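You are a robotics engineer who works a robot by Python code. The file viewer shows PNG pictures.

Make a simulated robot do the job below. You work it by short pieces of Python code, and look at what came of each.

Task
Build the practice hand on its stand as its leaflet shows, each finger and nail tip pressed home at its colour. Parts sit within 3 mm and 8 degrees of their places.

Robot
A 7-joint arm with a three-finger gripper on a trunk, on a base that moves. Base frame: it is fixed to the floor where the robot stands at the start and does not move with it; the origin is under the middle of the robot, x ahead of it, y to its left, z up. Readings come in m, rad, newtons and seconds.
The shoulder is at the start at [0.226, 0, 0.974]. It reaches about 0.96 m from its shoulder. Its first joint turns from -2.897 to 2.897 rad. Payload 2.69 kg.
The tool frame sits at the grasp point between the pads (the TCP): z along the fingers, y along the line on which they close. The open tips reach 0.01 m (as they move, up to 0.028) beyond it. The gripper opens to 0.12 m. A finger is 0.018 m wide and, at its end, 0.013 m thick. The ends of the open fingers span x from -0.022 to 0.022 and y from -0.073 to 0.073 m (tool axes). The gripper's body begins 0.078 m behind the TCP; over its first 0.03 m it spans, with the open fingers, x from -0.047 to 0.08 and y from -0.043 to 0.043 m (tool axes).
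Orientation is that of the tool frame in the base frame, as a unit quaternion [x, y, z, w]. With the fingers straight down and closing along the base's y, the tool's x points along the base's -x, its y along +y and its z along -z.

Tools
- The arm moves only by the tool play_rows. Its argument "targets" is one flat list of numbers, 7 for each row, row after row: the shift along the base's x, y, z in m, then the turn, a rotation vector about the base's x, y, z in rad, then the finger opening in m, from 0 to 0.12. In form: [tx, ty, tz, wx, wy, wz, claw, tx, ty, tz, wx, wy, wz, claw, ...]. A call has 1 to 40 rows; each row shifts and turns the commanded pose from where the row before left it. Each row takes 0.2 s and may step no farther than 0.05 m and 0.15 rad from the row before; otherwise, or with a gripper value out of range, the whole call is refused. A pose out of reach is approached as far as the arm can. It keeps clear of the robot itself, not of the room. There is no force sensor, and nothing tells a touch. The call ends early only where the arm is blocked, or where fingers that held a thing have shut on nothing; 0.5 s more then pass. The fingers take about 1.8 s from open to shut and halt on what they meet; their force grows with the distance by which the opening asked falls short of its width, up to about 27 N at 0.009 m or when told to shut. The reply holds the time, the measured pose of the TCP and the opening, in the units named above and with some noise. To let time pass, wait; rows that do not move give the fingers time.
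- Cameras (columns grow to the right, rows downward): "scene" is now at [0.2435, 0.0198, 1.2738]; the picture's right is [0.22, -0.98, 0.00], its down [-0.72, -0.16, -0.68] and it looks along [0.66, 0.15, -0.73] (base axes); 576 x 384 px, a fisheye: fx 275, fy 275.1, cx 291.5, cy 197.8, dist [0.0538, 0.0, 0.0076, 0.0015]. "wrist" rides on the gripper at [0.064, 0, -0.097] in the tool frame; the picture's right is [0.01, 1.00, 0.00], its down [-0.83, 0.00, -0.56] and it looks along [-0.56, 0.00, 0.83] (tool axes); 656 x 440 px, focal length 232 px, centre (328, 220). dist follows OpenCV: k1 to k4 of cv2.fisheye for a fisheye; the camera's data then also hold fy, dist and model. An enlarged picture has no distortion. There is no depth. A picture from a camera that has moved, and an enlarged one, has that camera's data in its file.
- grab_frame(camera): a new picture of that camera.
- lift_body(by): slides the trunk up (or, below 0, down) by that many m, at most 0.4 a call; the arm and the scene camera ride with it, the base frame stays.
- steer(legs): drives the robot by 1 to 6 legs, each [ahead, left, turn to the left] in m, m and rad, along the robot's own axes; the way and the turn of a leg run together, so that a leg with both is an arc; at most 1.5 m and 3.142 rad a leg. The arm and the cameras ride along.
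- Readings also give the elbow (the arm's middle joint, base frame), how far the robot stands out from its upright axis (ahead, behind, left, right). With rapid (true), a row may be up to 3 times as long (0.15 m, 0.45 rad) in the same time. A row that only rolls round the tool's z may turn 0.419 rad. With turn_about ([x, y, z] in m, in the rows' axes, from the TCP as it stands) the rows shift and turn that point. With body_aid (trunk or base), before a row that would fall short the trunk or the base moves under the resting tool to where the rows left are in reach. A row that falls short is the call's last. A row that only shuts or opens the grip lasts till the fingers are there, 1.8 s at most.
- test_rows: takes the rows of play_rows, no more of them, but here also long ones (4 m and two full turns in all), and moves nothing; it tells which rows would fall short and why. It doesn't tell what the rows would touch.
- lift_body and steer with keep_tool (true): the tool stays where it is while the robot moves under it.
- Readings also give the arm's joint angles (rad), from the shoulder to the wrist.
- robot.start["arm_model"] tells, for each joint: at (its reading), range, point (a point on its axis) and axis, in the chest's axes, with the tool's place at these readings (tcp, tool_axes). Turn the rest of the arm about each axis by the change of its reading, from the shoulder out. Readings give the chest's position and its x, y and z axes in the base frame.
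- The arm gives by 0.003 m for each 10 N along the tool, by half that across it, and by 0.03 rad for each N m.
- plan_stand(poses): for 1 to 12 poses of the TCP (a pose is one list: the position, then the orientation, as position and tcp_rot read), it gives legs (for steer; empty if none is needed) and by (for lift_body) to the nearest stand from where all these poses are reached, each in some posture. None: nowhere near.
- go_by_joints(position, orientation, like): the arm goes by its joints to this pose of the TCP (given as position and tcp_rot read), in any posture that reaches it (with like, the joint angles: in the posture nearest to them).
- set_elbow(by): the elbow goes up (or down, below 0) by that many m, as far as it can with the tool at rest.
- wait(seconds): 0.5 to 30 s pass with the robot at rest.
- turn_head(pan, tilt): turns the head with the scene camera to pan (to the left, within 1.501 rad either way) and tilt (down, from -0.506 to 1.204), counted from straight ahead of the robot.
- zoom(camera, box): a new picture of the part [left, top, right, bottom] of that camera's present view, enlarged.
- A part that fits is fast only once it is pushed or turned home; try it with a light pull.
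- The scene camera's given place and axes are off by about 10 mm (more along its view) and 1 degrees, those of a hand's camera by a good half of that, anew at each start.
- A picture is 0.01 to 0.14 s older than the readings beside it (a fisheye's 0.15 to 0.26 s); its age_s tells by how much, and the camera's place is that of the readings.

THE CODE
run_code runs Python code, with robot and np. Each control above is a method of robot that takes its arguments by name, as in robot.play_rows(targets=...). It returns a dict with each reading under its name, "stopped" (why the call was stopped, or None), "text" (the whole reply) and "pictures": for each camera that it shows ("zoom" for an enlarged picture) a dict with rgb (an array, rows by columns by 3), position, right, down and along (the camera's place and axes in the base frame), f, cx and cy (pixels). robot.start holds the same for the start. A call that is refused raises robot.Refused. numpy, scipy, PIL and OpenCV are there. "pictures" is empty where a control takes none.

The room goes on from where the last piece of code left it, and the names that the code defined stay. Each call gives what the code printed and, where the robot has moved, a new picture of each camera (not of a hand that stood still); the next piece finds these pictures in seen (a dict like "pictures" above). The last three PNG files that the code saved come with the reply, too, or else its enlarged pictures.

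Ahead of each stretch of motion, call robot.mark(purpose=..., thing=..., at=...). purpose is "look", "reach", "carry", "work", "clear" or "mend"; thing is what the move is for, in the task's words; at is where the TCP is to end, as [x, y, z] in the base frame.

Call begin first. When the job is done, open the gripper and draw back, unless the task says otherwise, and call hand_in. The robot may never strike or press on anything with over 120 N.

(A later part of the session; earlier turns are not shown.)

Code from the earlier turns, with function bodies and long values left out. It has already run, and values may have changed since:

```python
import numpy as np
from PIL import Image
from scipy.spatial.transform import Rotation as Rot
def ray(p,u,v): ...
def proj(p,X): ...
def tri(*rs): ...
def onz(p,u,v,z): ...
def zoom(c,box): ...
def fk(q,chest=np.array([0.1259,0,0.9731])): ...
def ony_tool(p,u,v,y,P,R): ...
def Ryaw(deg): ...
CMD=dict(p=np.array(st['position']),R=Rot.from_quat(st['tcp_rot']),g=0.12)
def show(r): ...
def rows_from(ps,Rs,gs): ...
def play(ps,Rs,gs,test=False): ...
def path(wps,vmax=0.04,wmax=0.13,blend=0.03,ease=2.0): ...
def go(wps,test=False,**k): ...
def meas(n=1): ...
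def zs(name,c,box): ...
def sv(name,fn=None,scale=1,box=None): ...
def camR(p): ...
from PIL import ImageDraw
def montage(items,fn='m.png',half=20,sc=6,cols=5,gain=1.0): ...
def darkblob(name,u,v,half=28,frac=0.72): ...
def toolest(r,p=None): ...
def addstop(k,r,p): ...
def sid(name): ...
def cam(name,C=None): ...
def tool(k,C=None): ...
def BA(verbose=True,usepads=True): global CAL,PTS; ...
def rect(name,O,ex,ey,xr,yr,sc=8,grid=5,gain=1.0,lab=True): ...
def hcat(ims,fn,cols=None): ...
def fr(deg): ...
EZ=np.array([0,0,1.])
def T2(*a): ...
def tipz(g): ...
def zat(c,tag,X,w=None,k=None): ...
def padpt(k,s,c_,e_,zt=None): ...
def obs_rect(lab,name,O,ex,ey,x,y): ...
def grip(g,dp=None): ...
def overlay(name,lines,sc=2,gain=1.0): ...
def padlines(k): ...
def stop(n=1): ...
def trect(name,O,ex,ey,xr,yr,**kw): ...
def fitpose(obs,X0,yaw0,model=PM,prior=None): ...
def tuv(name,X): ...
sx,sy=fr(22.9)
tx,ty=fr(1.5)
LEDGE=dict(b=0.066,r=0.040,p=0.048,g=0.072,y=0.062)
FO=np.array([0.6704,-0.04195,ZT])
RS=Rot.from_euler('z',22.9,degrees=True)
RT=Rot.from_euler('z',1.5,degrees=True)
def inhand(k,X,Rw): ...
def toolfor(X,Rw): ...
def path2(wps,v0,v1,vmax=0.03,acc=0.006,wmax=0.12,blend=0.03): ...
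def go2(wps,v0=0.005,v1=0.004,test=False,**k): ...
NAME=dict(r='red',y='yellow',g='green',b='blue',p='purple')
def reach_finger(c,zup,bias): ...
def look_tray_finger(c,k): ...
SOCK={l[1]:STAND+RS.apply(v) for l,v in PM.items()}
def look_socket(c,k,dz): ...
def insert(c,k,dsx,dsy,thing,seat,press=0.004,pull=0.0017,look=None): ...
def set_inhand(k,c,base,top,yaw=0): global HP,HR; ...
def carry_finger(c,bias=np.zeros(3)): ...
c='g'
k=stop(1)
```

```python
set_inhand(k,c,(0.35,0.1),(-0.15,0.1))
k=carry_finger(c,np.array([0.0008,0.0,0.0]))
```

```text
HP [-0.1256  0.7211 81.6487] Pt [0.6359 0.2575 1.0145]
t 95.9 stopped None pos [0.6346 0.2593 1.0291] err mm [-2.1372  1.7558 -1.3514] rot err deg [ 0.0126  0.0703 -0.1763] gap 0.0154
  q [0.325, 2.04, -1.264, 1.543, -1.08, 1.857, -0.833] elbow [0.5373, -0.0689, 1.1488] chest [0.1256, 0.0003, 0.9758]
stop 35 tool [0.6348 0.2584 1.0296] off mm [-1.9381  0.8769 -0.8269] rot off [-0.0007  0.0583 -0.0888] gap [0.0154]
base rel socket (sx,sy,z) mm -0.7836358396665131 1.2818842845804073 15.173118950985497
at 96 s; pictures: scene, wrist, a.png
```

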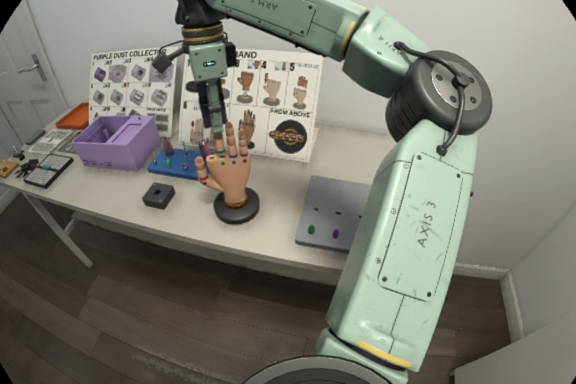

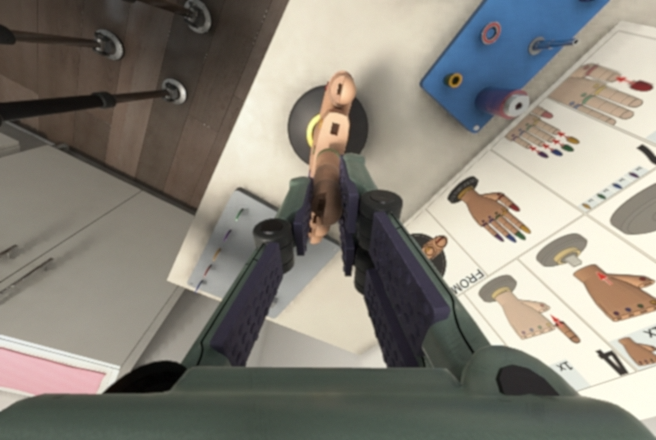

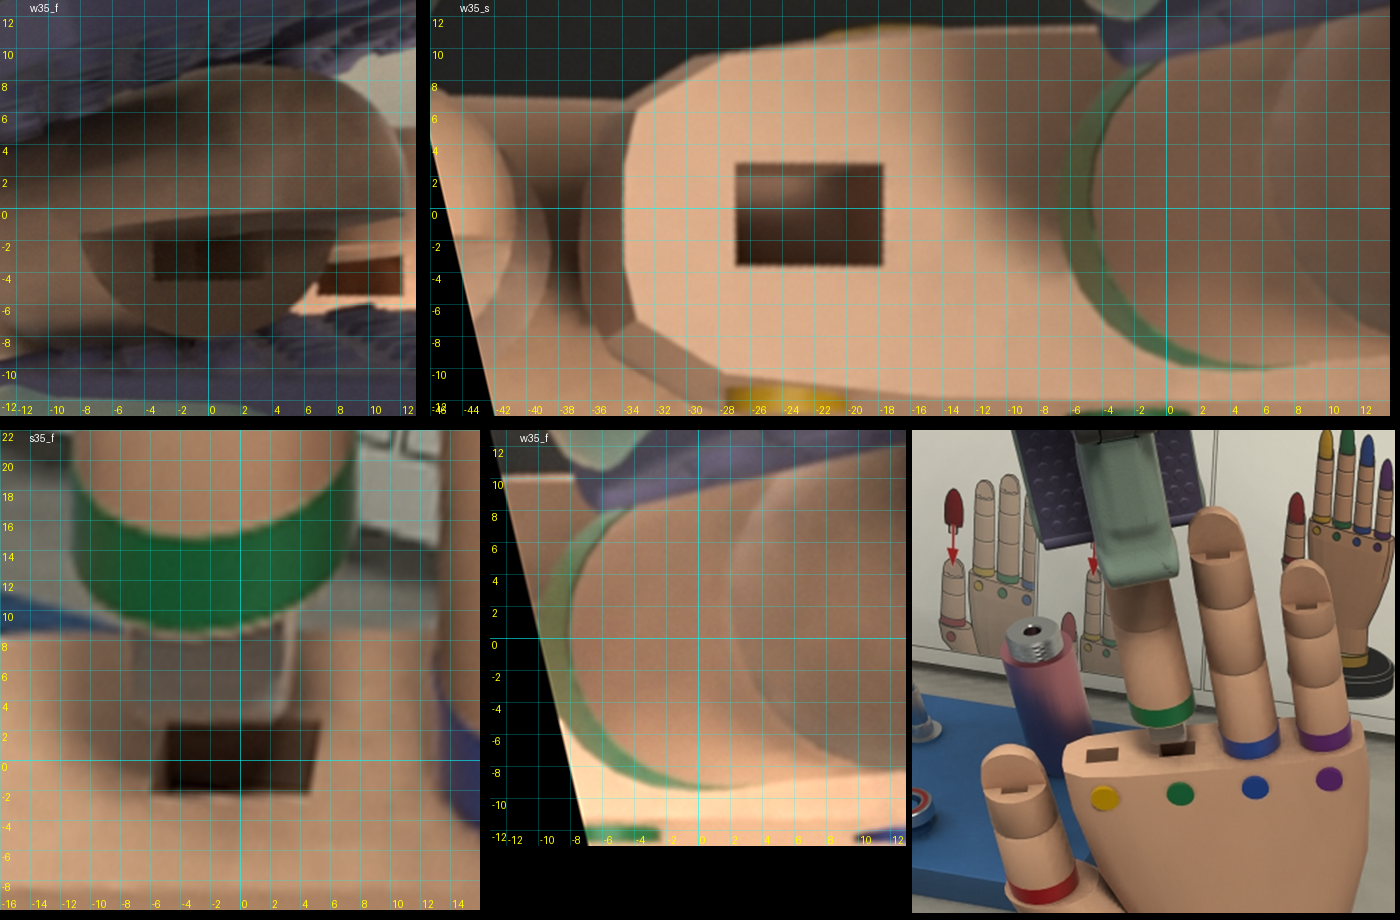

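```python
k=insert(c,k,0.4,-1.5,'green finger',SOCK[c]);look_socket(c,k,0)
```

```text
t 98.0 stopped None pos [0.6353 0.2576 1.0144] err mm [-2.3893  1.282   3.1217] rot err deg [ 0.0126  0.0703 -0.1763] gap 0.0154
  q [0.335, 2.019, -1.276, 1.576, -1.096, 1.834, -0.826] elbow [0.5403, -0.0741, 1.1423] chest [0.1251, 0.0001, 0.9761]
stop 36 tool [0.6357 0.2573 1.0147] off mm [-1.9782  0.9811  3.3732] rot off [-0.0211  0.0884 -0.0798] gap [0.0154]
pressed: height over seat mm 0.20001764689170365
t 99.3 stopped None pos [0.6353 0.2577 1.0144] err mm [-2.3893  1.382  -2.7784] rot err deg [ 0.0126  0.0703 -0.1763] gap 0.0154
  q [0.335, 2.019, -1.276, 1.574, -1.094, 1.836, -0.826] elbow [0.5402, -0.0724, 1.142] chest [0.1255, 0.0003, 0.9756]
stop 37 tool [0.6358 0.2573 1.0148] off mm [-1.9126  1.0284 -2.3497] rot off [-0.0352  0.041  -0.058 ] gap [0.0154]
pulled: height over seat mm 0.37708984232753817
base rel socket (sx,sy,z) mm -0.29775171509405113 -0.14332271592943244 0.37708984232753817
at 100 s; pictures: scene, wrist, b.png, a.png
```

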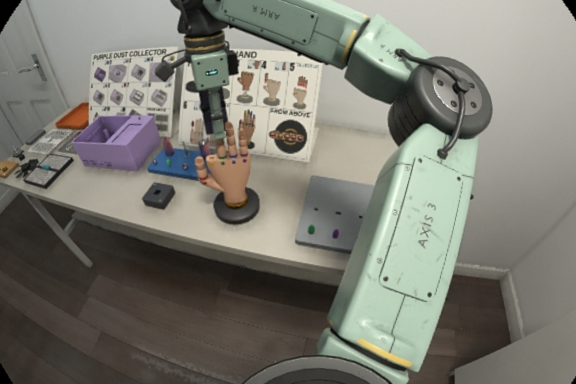

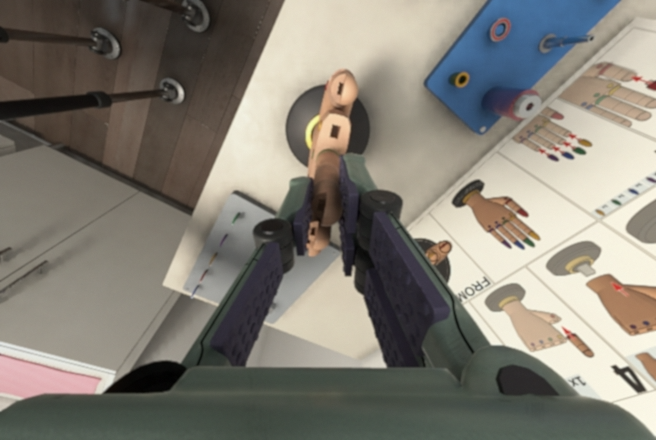

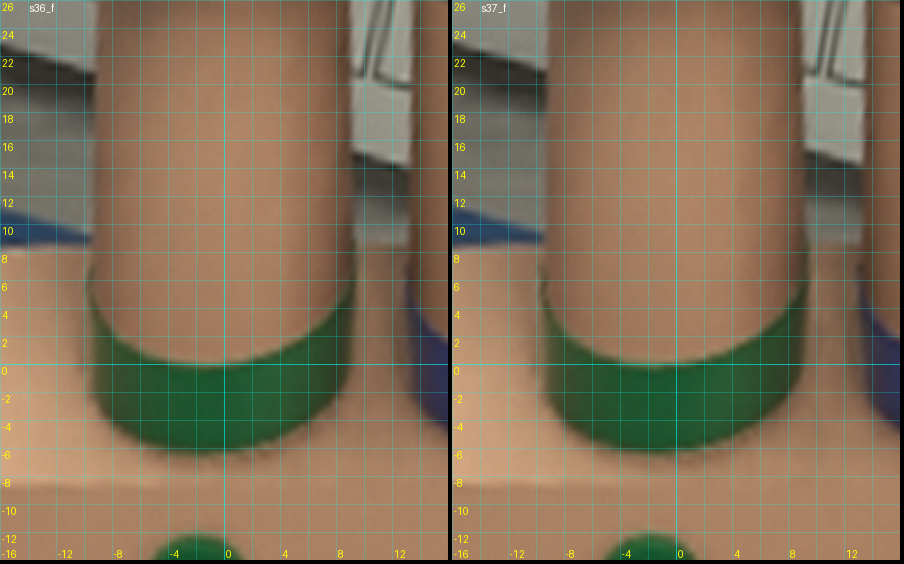

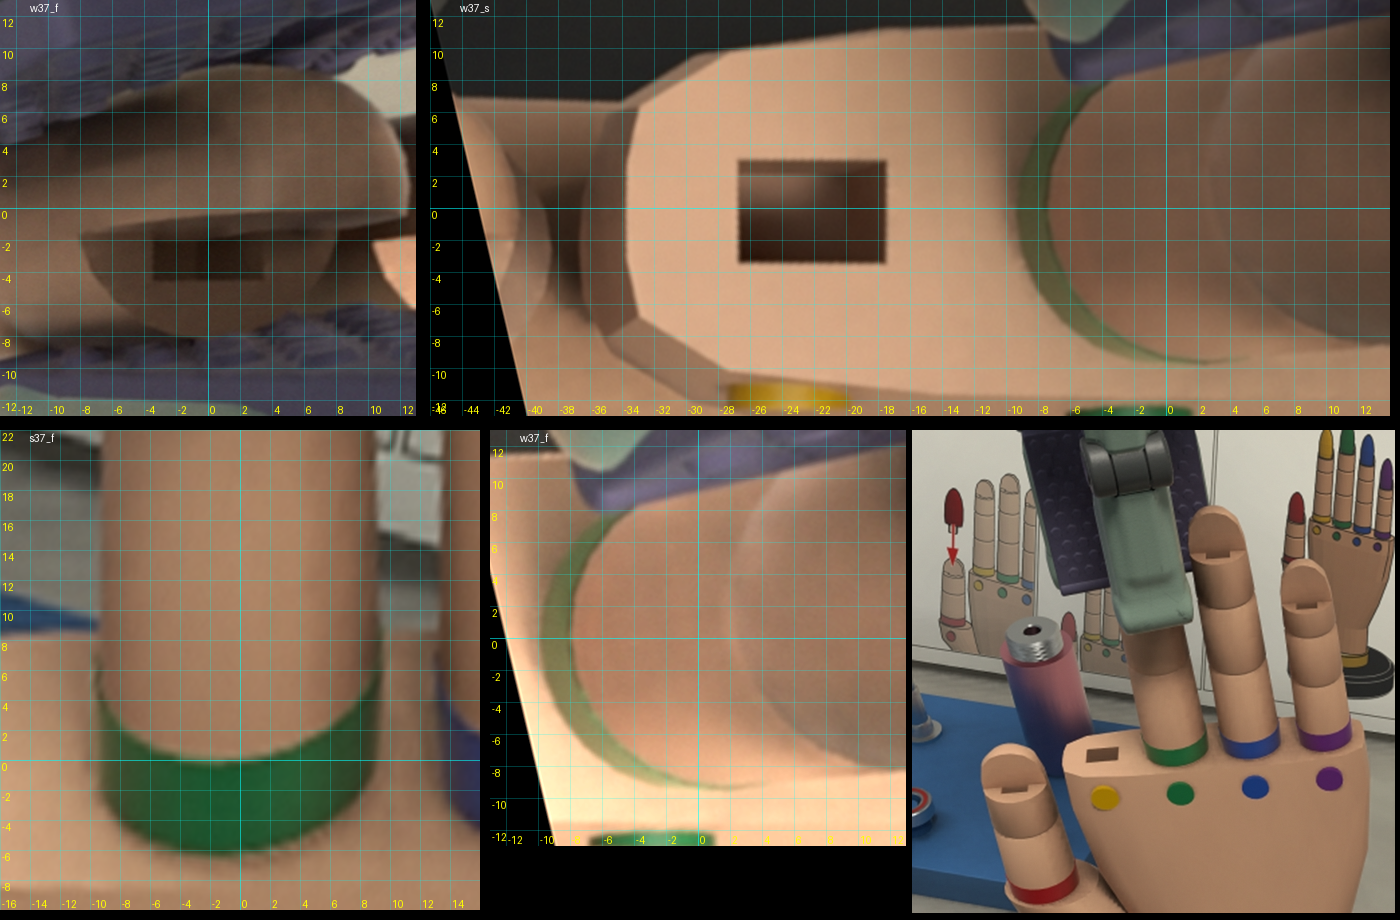

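```python
robot.mark(purpose='clear',thing='green finger',at=list(CMD['p']))
r=grip(0.028)
c='y'
k=reach_finger(c,1.08,np.array([0.0,0.0,0.0]))
```

```text
t 100.6 stopped None pos [0.6365 0.2576 1.0156] err mm [-1.1893  1.282  -1.5784] rot err deg [ 0.0126  0.0703 -0.1763] gap 0.0287
  q [0.333, 2.021, -1.276, 1.571, -1.093, 1.838, -0.827] elbow [0.5375, -0.0715, 1.1439] chest [0.1256, 0.0003, 0.9758]
t 105.1 stopped None pos [ 0.6719 -0.1461  0.8636] err mm [-1.2224 -0.1856 -3.1   ] rot err deg [-0.0205  0.1608  0.2929] gap 0.0316
  q [1.272, 1.77, -1.391, 1.864, -1.326, 1.684, -1.204] elbow [0.3611, -0.3248, 1.0518] chest [0.1254, 0.0012, 0.9743]
stop 38 tool [ 0.6723 -0.1454  0.8652] off mm [-0.8041  0.4846 -1.4644] rot off [-0.0474 -0.0449  0.1984] gap [0.0316]
tool rel finger (tx,ty) mm -0.7758710964707952 0.4885393755588534
at 106 s; pictures: scene, wrist, a.png
```

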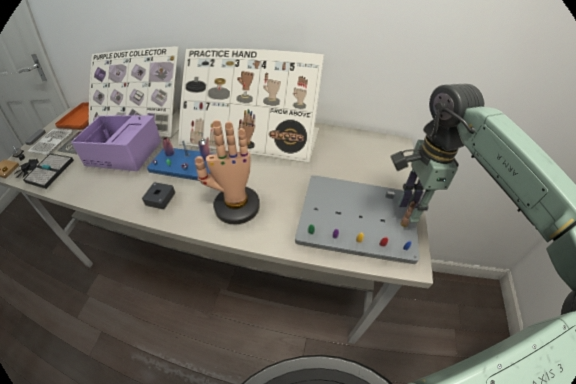

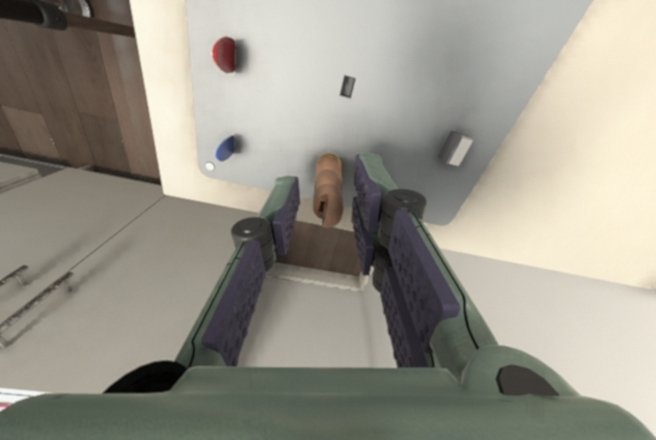

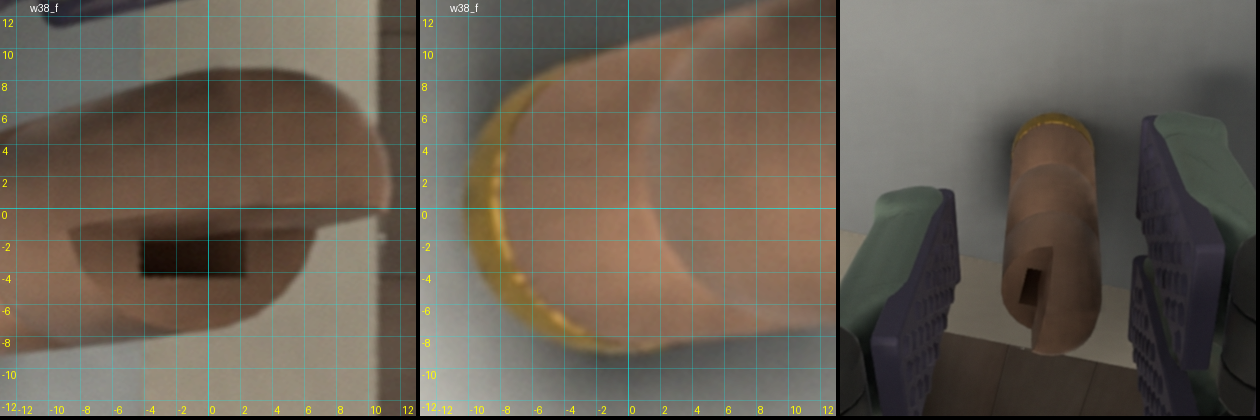

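```python
zs('w38_n1','wrist',[175,20,285,94]);zs('w38_n2','wrist',[175,110,285,184])
r=grip(0.005,0.0006*tx+0.0003*ty)
k=stop(1);look_tray_finger(c,k)
```

```text
t 106.8 stopped None pos [ 0.6719 -0.146   0.8638] err mm [-1.8143 -0.4012 -2.9   ] rot err deg [0.     0.     0.2929] gap 0.0147
  q [1.272, 1.77, -1.389, 1.864, -1.326, 1.684, -1.204] elbow [0.3611, -0.3248, 1.0518] chest [0.1254, 0.0012, 0.9743]
stop 39 tool [ 0.6723 -0.1454  0.8652] off mm [-1.3961  0.1692 -1.5095] rot off [-0.0474 -0.0444  0.1991] gap [0.0147]
tool rel finger (tx,ty) mm -0.7761078090308319 0.4887450847558027
at 107 s; pictures: scene, wrist, a.png
```

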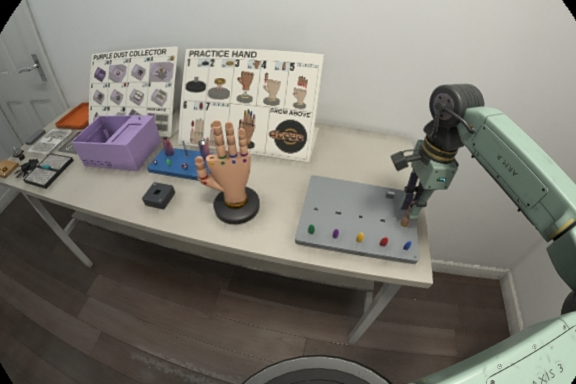

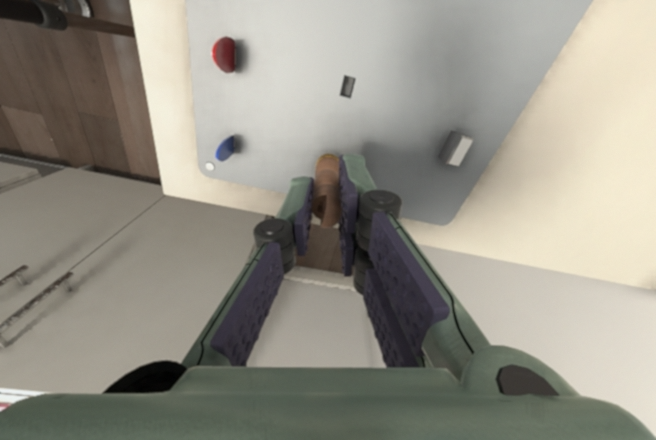

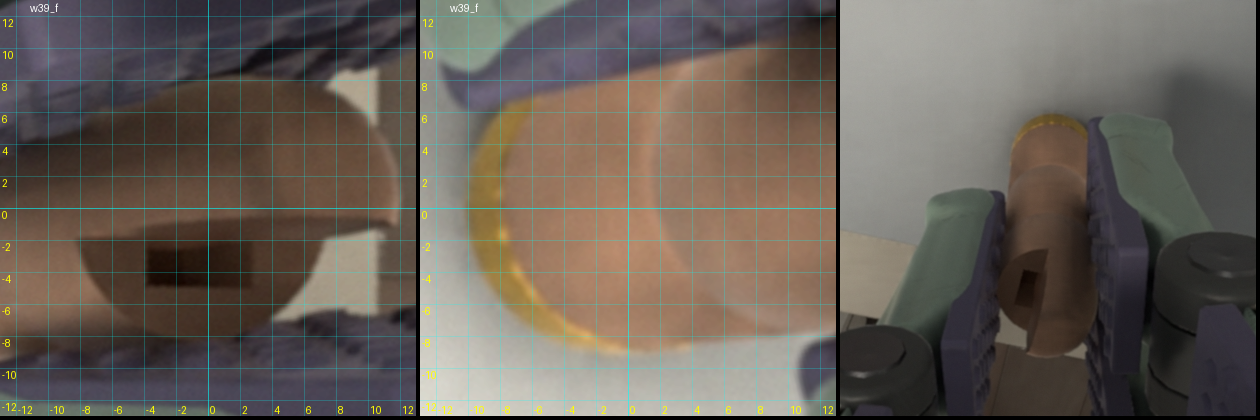

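```python
set_inhand(k,c,(0.2,0.7),(-0.4,0.5),yaw=-1.2)
k=carry_finger(c,np.array([0.0012,-0.0005,0.0003]))
```

```text
HP [ 0.0328  0.9714 70.191 ] Pt [0.6271 0.278  1.003 ]
t 112.6 stopped None pos [0.6264 0.2786 1.0178] err mm [-1.9057  1.0785 -1.497 ] rot err deg [ 0.1635  0.14   -0.0206] gap 0.0147
  q [0.281, 2.053, -1.307, 1.548, -1.073, 1.82, -0.826] elbow [0.5375, -0.0542, 1.1512] chest [0.1254, 0.0012, 0.9746]
stop 40 tool [0.6271 0.2788 1.0181] off mm [-1.2343  1.3219 -1.2016] rot off [ 0.1611  0.0244 -0.0065] gap [0.0147]
base rel socket (sx,sy,z) mm 0.3375391804678772 0.9638282292116054 15.098813391759558
at 113 s; pictures: scene, wrist, a.png
```

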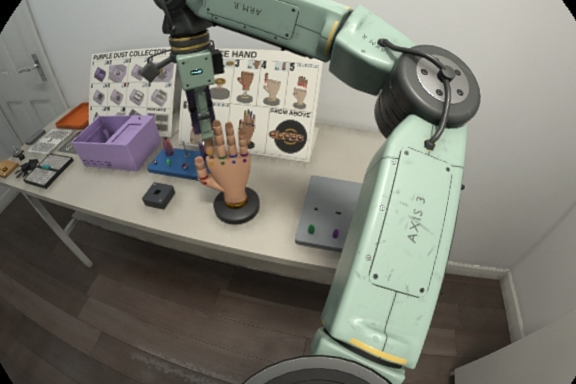

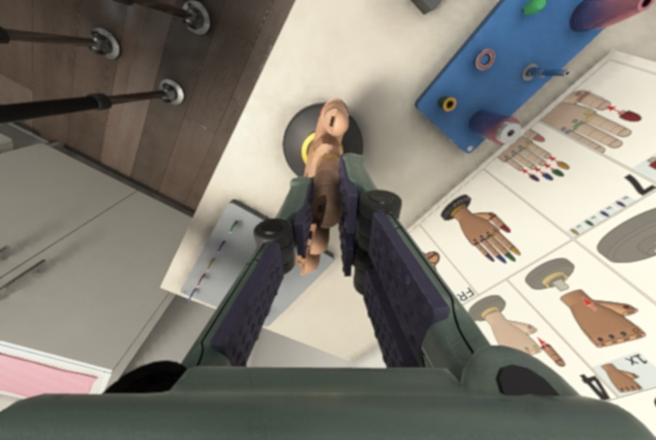

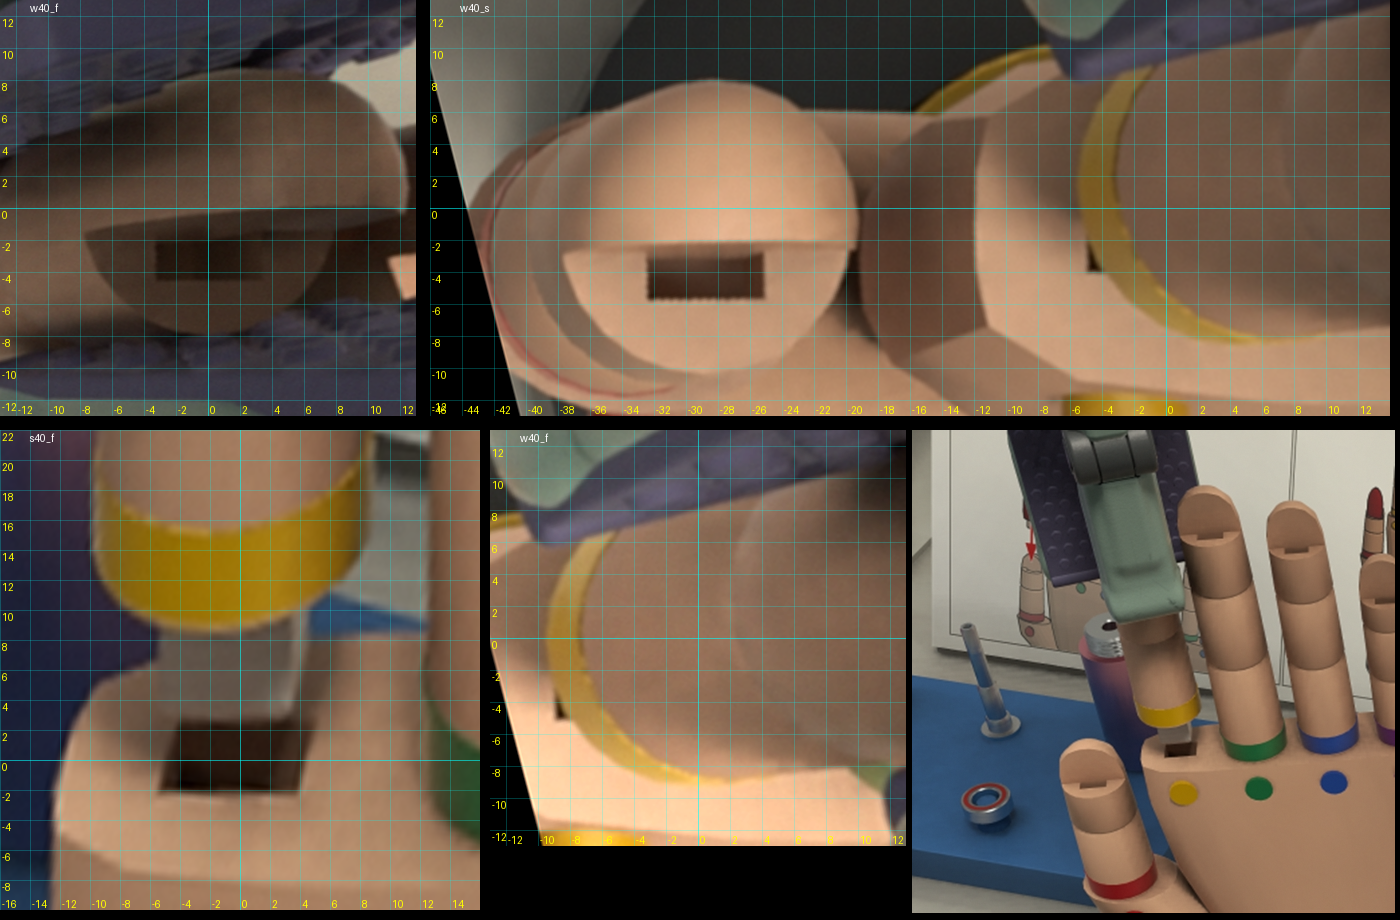

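```python
k=insert(c,k,-1.0,-0.35,'yellow finger',SOCK[c]);look_socket(c,k,0)
```

```text
t 114.6 stopped None pos [0.6264 0.2776 1.0036] err mm [-1.1207  0.7901  3.4018] rot err deg [ 0.472  -0.2693 -0.1737] gap 0.0147
  q [0.295, 2.033, -1.314, 1.587, -1.087, 1.794, -0.813] elbow [0.5399, -0.0599, 1.1433] chest [0.1247, 0.0003, 0.9757]
stop 41 tool [0.6264 0.2781 1.0037] off mm [-1.1623  1.2588  3.4864] rot off [ 0.4034 -0.2174 -0.0827] gap [0.0147]
pressed: height over seat mm 0.6916397547336306
t 115.9 stopped None pos [0.6267 0.2778 1.0036] err mm [-0.8207  0.9901 -2.9862] rot err deg [ 0.2661  0.0892 -0.0207] gap 0.0147
  q [0.291, 2.035, -1.316, 1.581, -1.086, 1.798, -0.813] elbow [0.5407, -0.0603, 1.1448] chest [0.1251, 0.0004, 0.9752]
stop 42 tool [0.6268 0.2778 1.0036] off mm [-0.7228  0.9852 -2.9913] rot off [ 0.2146 -0.0291 -0.0405] gap [0.0147]
pulled: height over seat mm 0.5988794657459939
base rel socket (sx,sy,z) mm -0.23644277569287625 0.13926212270771388 0.5988794657459939
at 116 s; pictures: scene, wrist, b.png, a.png
```

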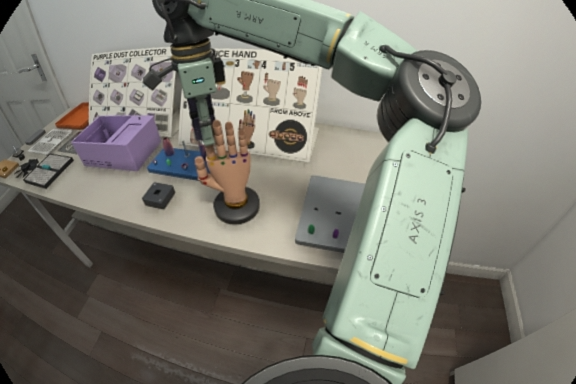

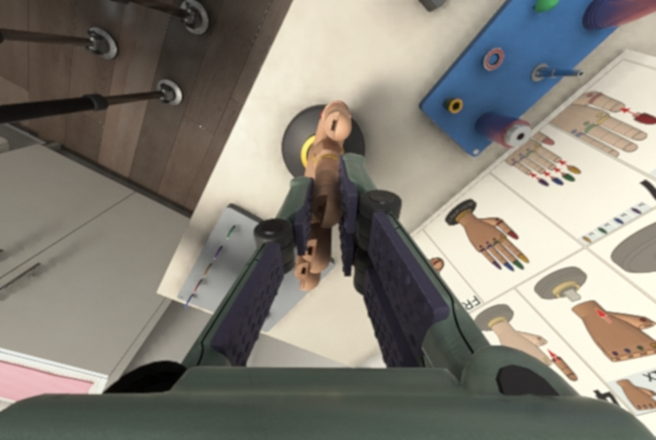

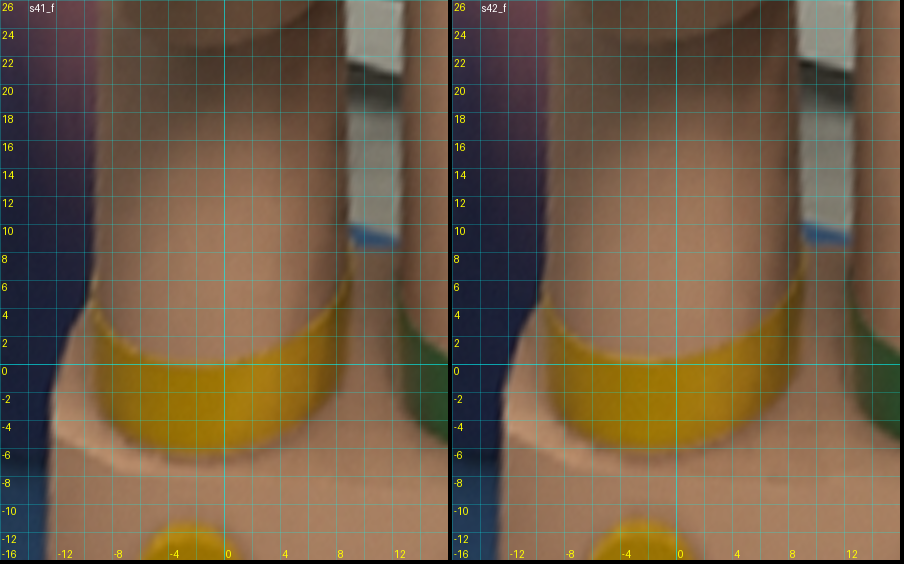

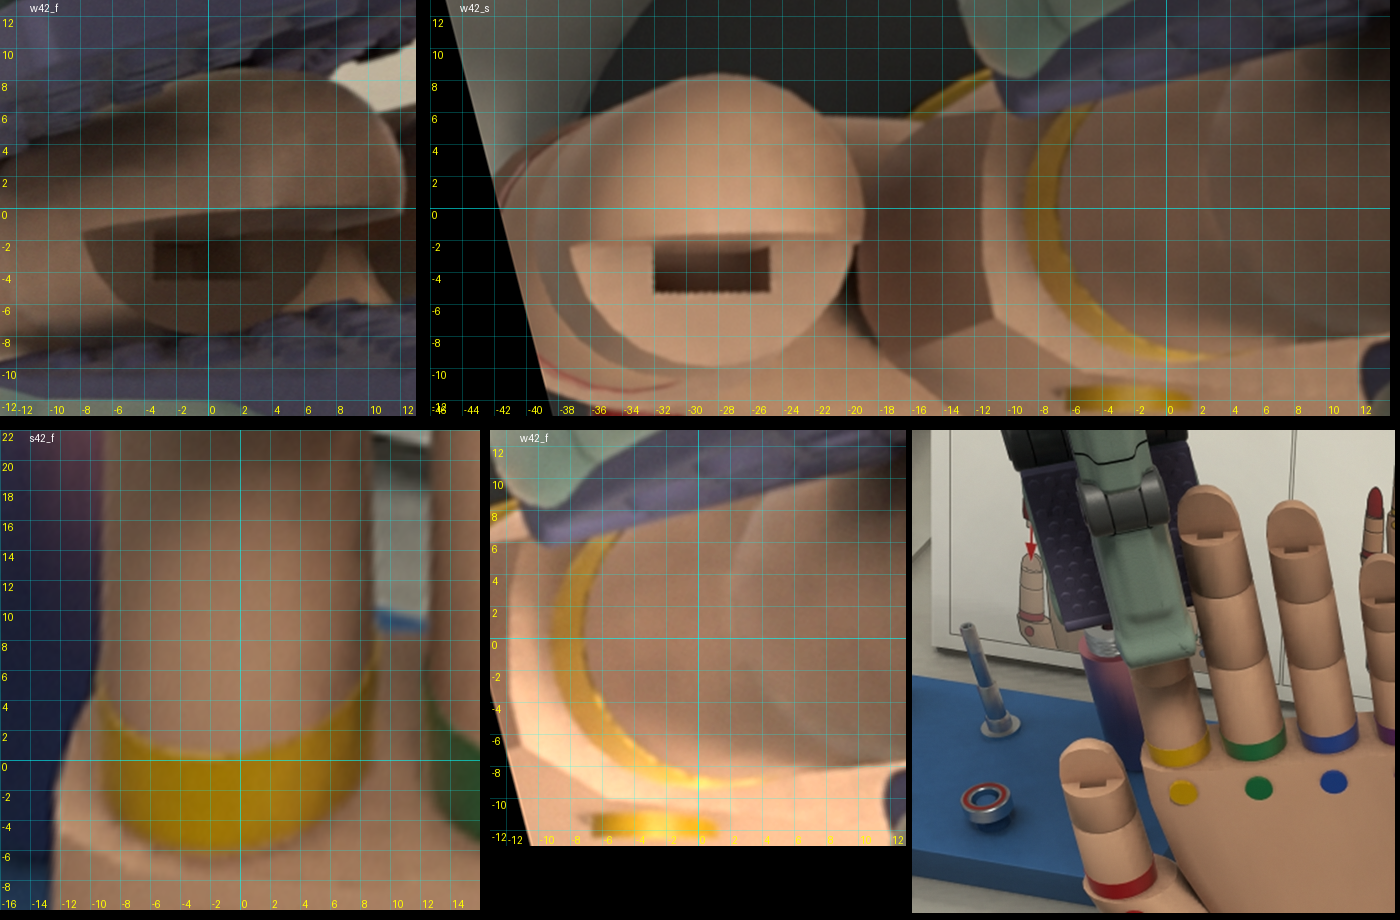

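```python
NIDX=dict(g=2,p=1,y=0,r=-1,b=-2)
NO=FO-0.0655*tx
NP={c:NO+ty*0.052*i for c,i in NIDX.items()}
views=dict(g=['w17_n1','w28_n1'],p=['w23_n1','w17_n2'],y=['w33_n1','w23_n2'],r=['w38_n1','w33_n2'],b=['w38_n2','w33_n3'])
hcat([rect(views[c][j],NP[c],-ty,tx,(-11,11),(-12,6),sc=12,grid=2,gain=1.8) for j in range(2) for c in 'gpyrb'],'a.png',cols=5)
hcat([overlay(n,[],1,1.5) for n in ['w17_n1','w23_n1','w38_n1','w17_n3']],'b.png',cols=2)
```

```text
at 116 s; pictures: a.png, b.png
```

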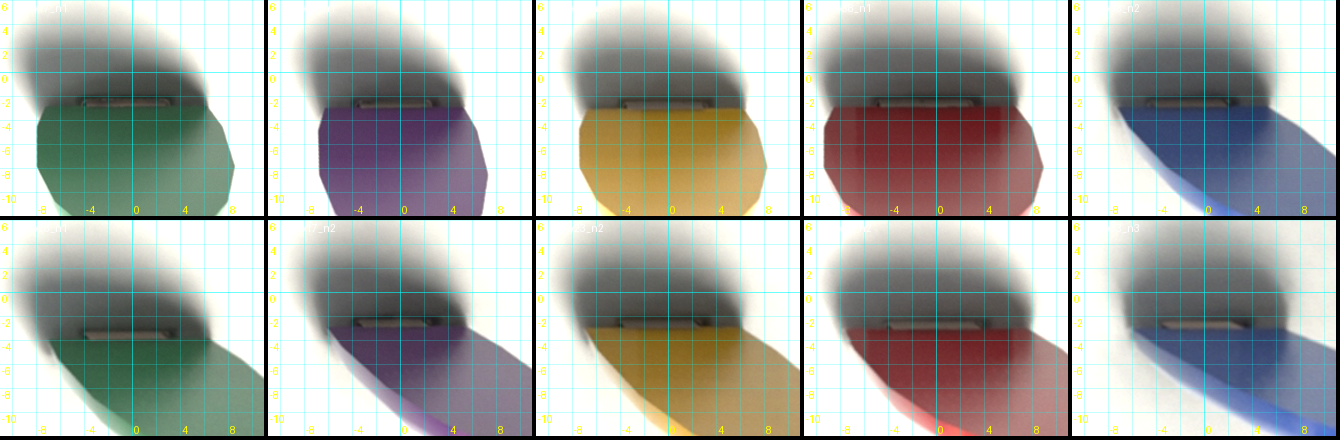

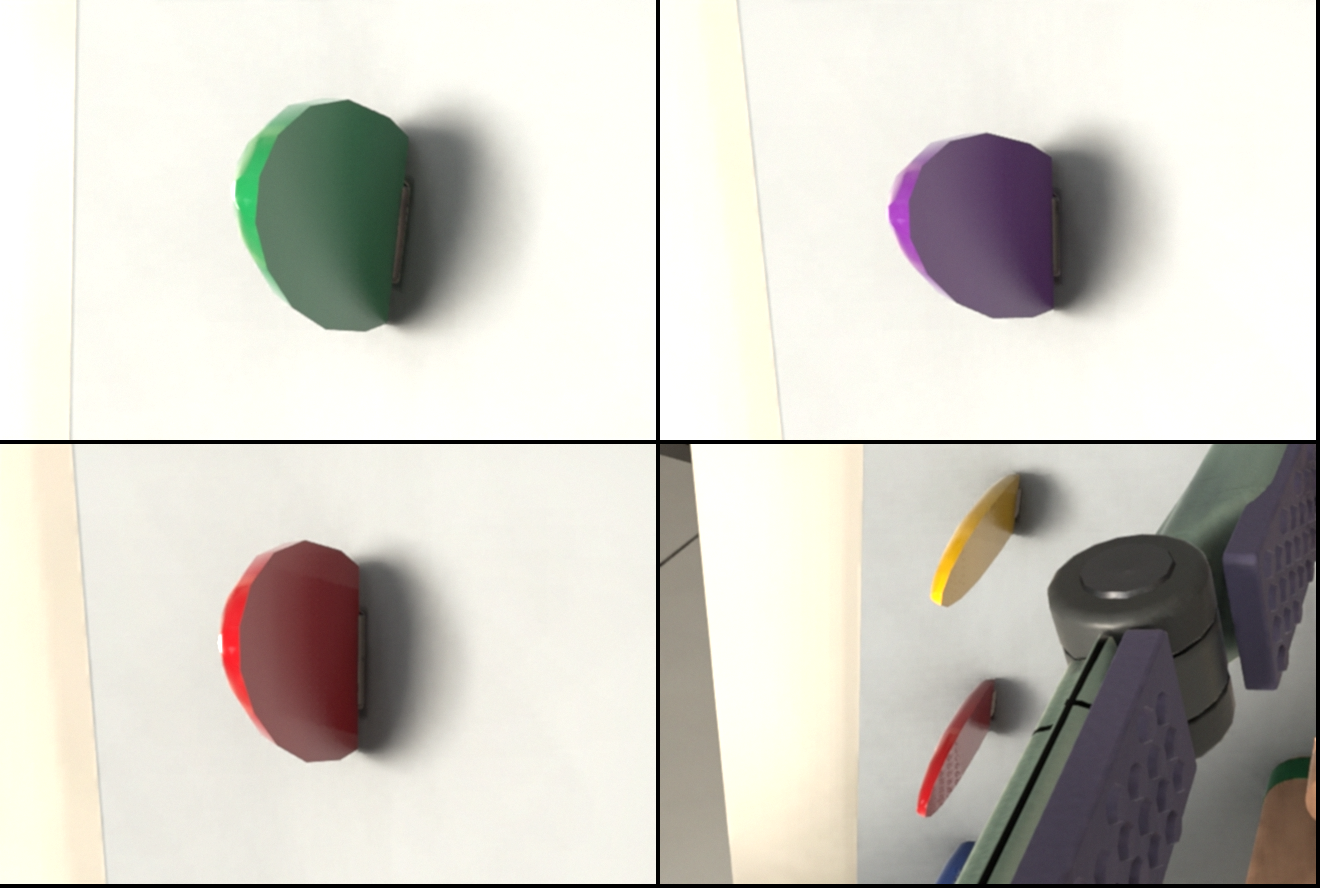

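```python
NO=FO-0.0687*tx;NP={c:NO+ty*0.052*i for c,i in NIDX.items()}
offs={'w28_n1':-0.6,'w17_n2':0.45,'w23_n2':0.2,'w33_n2':0.2,'w38_n2':0.35}
hcat([rect(n,NP[c]+offs[n]/1000*tx,-ty,EZ,(-11,11),(-9,32),sc=12,grid=2,gain=1.4) for c,n in zip('gpyrb',offs)]+[rect(n,NP[c],-ty,EZ,(-11,11),(-9,32),sc=12,grid=2,gain=1.4) for c,n in zip('gpyrb',['s1_tray','s0_f2','s0_f2','s0_f1','s0_f1'])],'a.png',cols=5)
zs('s42_leaf','scene',[176,92,240,156])
hcat([overlay('s2_l2',[],3).crop((380,330,800,1200)),overlay('s5_pads',[],3).crop((1260,100,1728,450))],'b.png')
```

```text
at 116 s; pictures: a.png, b.png
```

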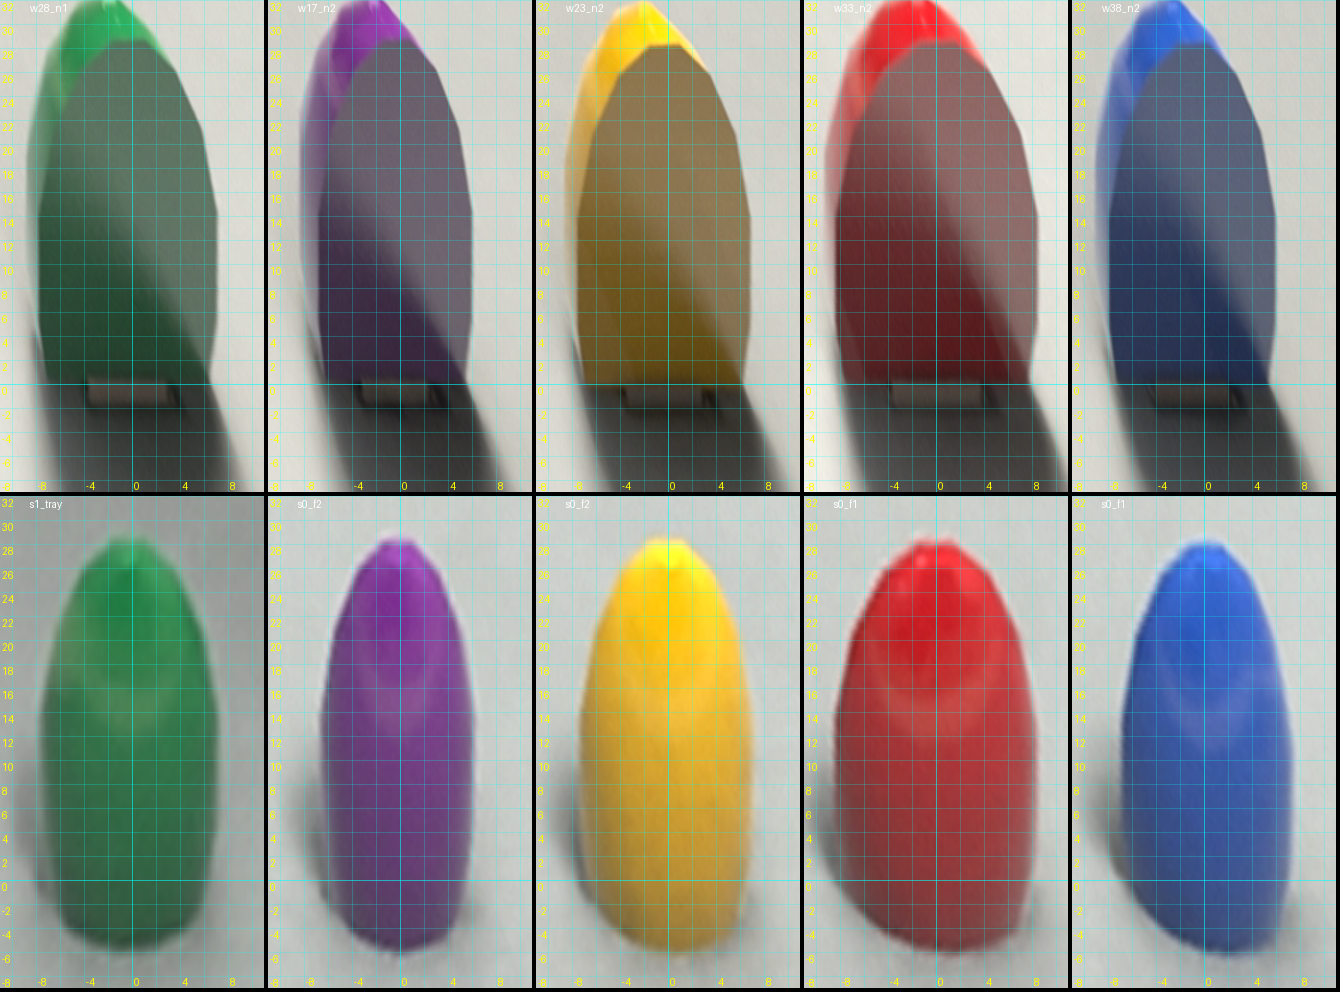

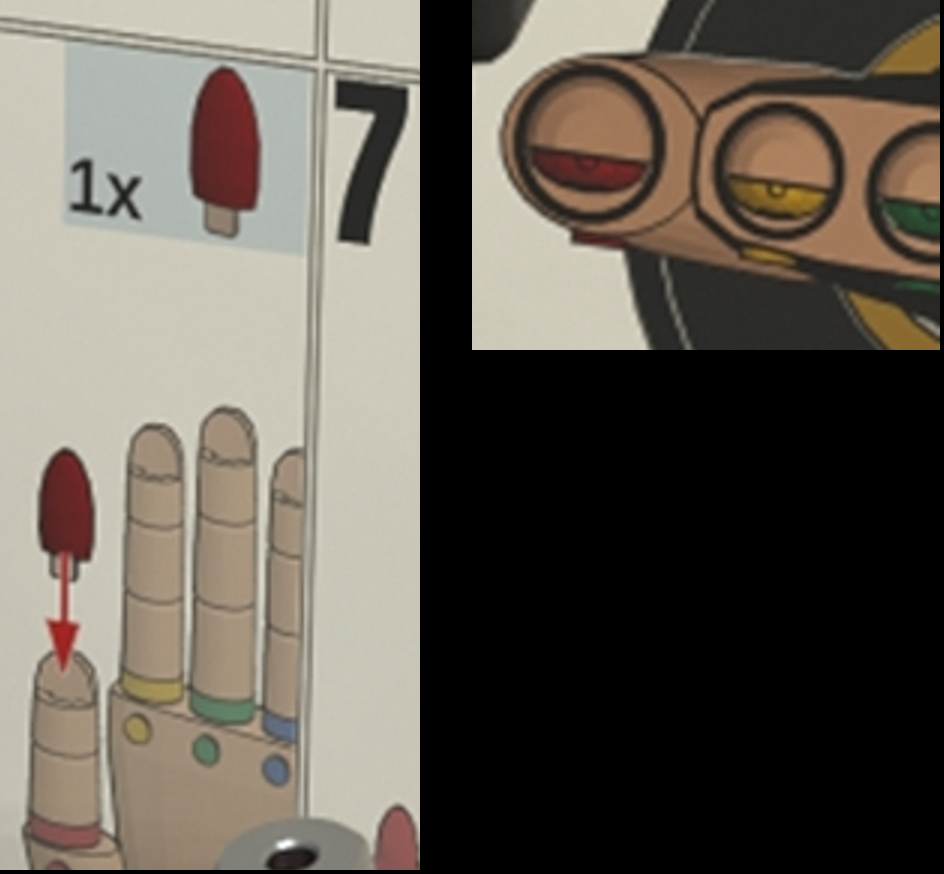

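```python
ZN=0.7953
NP={c:np.r_[NP[c][:2],ZN] for c in NP}
SEAT={c:SOCK[c]+[0,0,LEDGE[c]]-0.0017*sx for c in 'rygbp'}
GR=dict(r=(1,15,6.0,14.5),g=(1,0,0,14.0),y=(1,26,6.5,14.8),b=(-1,26,6.5,14.8),p=(-1,27,6.8,15.0))
HW=dict(g=7.4,p=6.4,y=7.2,r=8.4,b=7.0)
def nailtool(c,O,Rw):
    d,th,a0,h0=GR[c]
    Rt=Rw*Rot.from_euler('x',-d*th,degrees=True)*Ryaw(-90)
    return O+Rw.apply([-0.0025,0,h0/1000])-Rt.apply([-d*a0/1000,0,tipz(0.005)]),Rt
def testposes(poses):
    rows=[];p=CMD['p'];R=CMD['R']
    for P_,R_ in poses:
        rows+=list(P_-p)+list((R_*R.inv()).as_rotvec())+[CMD['g']];p=P_;R=R_
    print(robot.test_rows(targets=[float(x) for x in rows])['text'])
for c in 'rgybp':
    A=nailtool(c,NP[c],RT);B=nailtool(c,SEAT[c],RS);print(c,A[0],B[0])
    testposes([(CMD['p']+[0,0,0.07],CMD['R']),(A[0]+[0,0,0.06],A[1]),A,(A[0]+[0,0,0.06],A[1]),(B[0]+[0,0,0.06],B[1]),B])
```

```text
r [ 0.6003 -0.0831  0.8341] [0.6081 0.3131 0.9636]
every row is in reach
g [0.5965 0.0602 0.8361] [0.6321 0.2562 1.0456]
every row is in reach
y [ 0.5988 -0.0262  0.8313] [0.6167 0.2927 1.0308]
would fall short: row 5, 6 (row 5: joint 2, 6 at its end (1 is at the shoulder); short by 0.173 m and 0.175 rad; another posture of the arm reaches the last pose; with body_aid the robot looks for a place from which the rows are in reach)
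b [ 0.6024 -0.1654  0.8313] [0.6475 0.2198 1.0348]
every row is in reach
p [ 0.5983 -0.01    0.8311] [0.6563 0.1989 1.0166]
every row is in reach
at 116 s; pictures: scene, wrist
```

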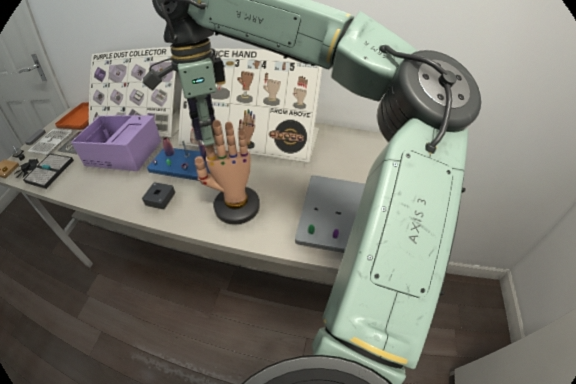

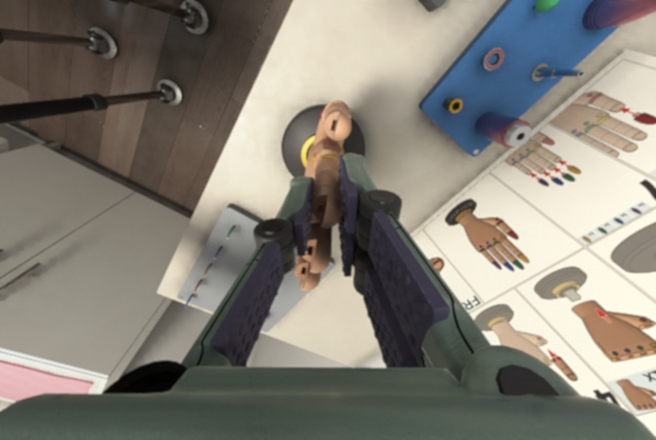

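```python
robot.mark(purpose='clear',thing='yellow finger',at=list(CMD['p']))
r=grip(0.027)
PROF=[(0,.9),(5,1),(14,1),(21,.82),(26,.5),(28,.15)]
def nail_lines(c,O,Rw):
    pts=[(w*HW[c],h) for h,w in PROF]+[(-w*HW[c],h) for h,w in PROF[::-1]]+[(0.9*HW[c],0)]
    return [[O+Rw.apply([0,y/1000,h/1000]) for y,h in pts]]
def rect_ov(name,O,ex,ey,xr,yr,lines,sc=12,**kw):
    im=rect(name,O,ex,ey,xr,yr,sc=sc,**kw);d=ImageDraw.Draw(im);C=cam(name)['position'];n=np.cross(ex,ey)
    for L in lines:
        L=np.array(L);t=((O-C)@n)/((L-C)@n);X=C+(L-C)*t[:,None]-O
        d.line([((x@ex*1000-xr[0])*sc,(yr[1]-x@ey*1000)*sc) for x in X],fill=(255,255,255))
    return im
def look_tray_nail(c,k):
    P,R=tool(k);Pt,Rt=nailtool(c,NP[c],RT);T=P+R.apply([0,0,0.027])-Pt-Rt.apply([0,0,0.027]);print('tip rel wanted (tx,ty,z) mm',T@tx*1000,T@ty*1000,T[2]*1000)
    zat('wrist','n',NP[c]+[0,0,0.016],110);zat('scene','n',NP[c]+[0,0,0.025],64)
    L=nail_lines(c,NP[c],RT)
    M=Image.new('RGB',(1400,900))
    M.paste(rect_ov(f's{k}_n',NP[c],-ty,EZ,(-30,30),(-12,34),L+padlines(k),sc=12,grid=2,gain=1.5),(0,0))
    M.paste(overlay(f'w{k}_n',L,1,1.6),(730,0))
    M.paste(rect_ov(f'w{k}_n',NP[c],-ty,tx,(-14,22),(-12,8),L,sc=18,grid=2,gain=1.8),(730,450))
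    M.save('a.png')
def reach_nail(c,zup,bias,pre=None):
    Pt,Rt=nailtool(c,NP[c],RT);Pt=Pt+bias
    robot.mark(purpose='reach',thing=NAME[c]+' nail tip',at=list(Pt))
    p=CMD['p'].copy()
    go2((pre or [([p[0],p[1],zup],None,None)])+[(Pt+[0,0,0.075],Rt,0.018),(Pt,None,None)],v0=0.008,v1=0.004,acc=0.007,vmax=0.036)
    k=stop(1);look_tray_nail(c,k);return k
c='r';p=CMD['p'].copy()
k=reach_nail(c,None,np.array([0.0006,-0.0003,0.0012]),pre=[([p[0],p[1],1.075],None,None),([0.612,0.17,1.06],None,None)])
```

```text
t 117.2 stopped None pos [0.6262 0.2788 1.0054] err mm [-1.3207  1.9901 -1.1862] rot err deg [ 0.2661  0.0892 -0.0207] gap 0.027
  q [0.291, 2.035, -1.314, 1.578, -1.084, 1.801, -0.815] elbow [0.5408, -0.0575, 1.1466] chest [0.1266, -0.0005, 0.9741]
t 121.5 stopped None pos [ 0.5981 -0.0832  0.8339] err mm [-2.7524  0.1719 -1.4211] rot err deg [0.2941 0.2851 0.0153] gap 0.018
  q [1.21, 1.82, -1.433, 2.224, -1.428, 1.742, -0.583] elbow [0.3805, -0.3167, 1.0673] chest [0.1257, -0.0006, 0.974]
stop 43 tool [ 0.5981 -0.083   0.8346] off mm [-2.7438  0.3494 -0.7268] rot off [0.3659 0.1212 0.0593] gap [0.018]
tip rel wanted (tx,ty,z) mm -2.1854773294543013 0.2735548651063292 0.42876096740343883
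at 122 s; pictures: scene, wrist, a.png
```

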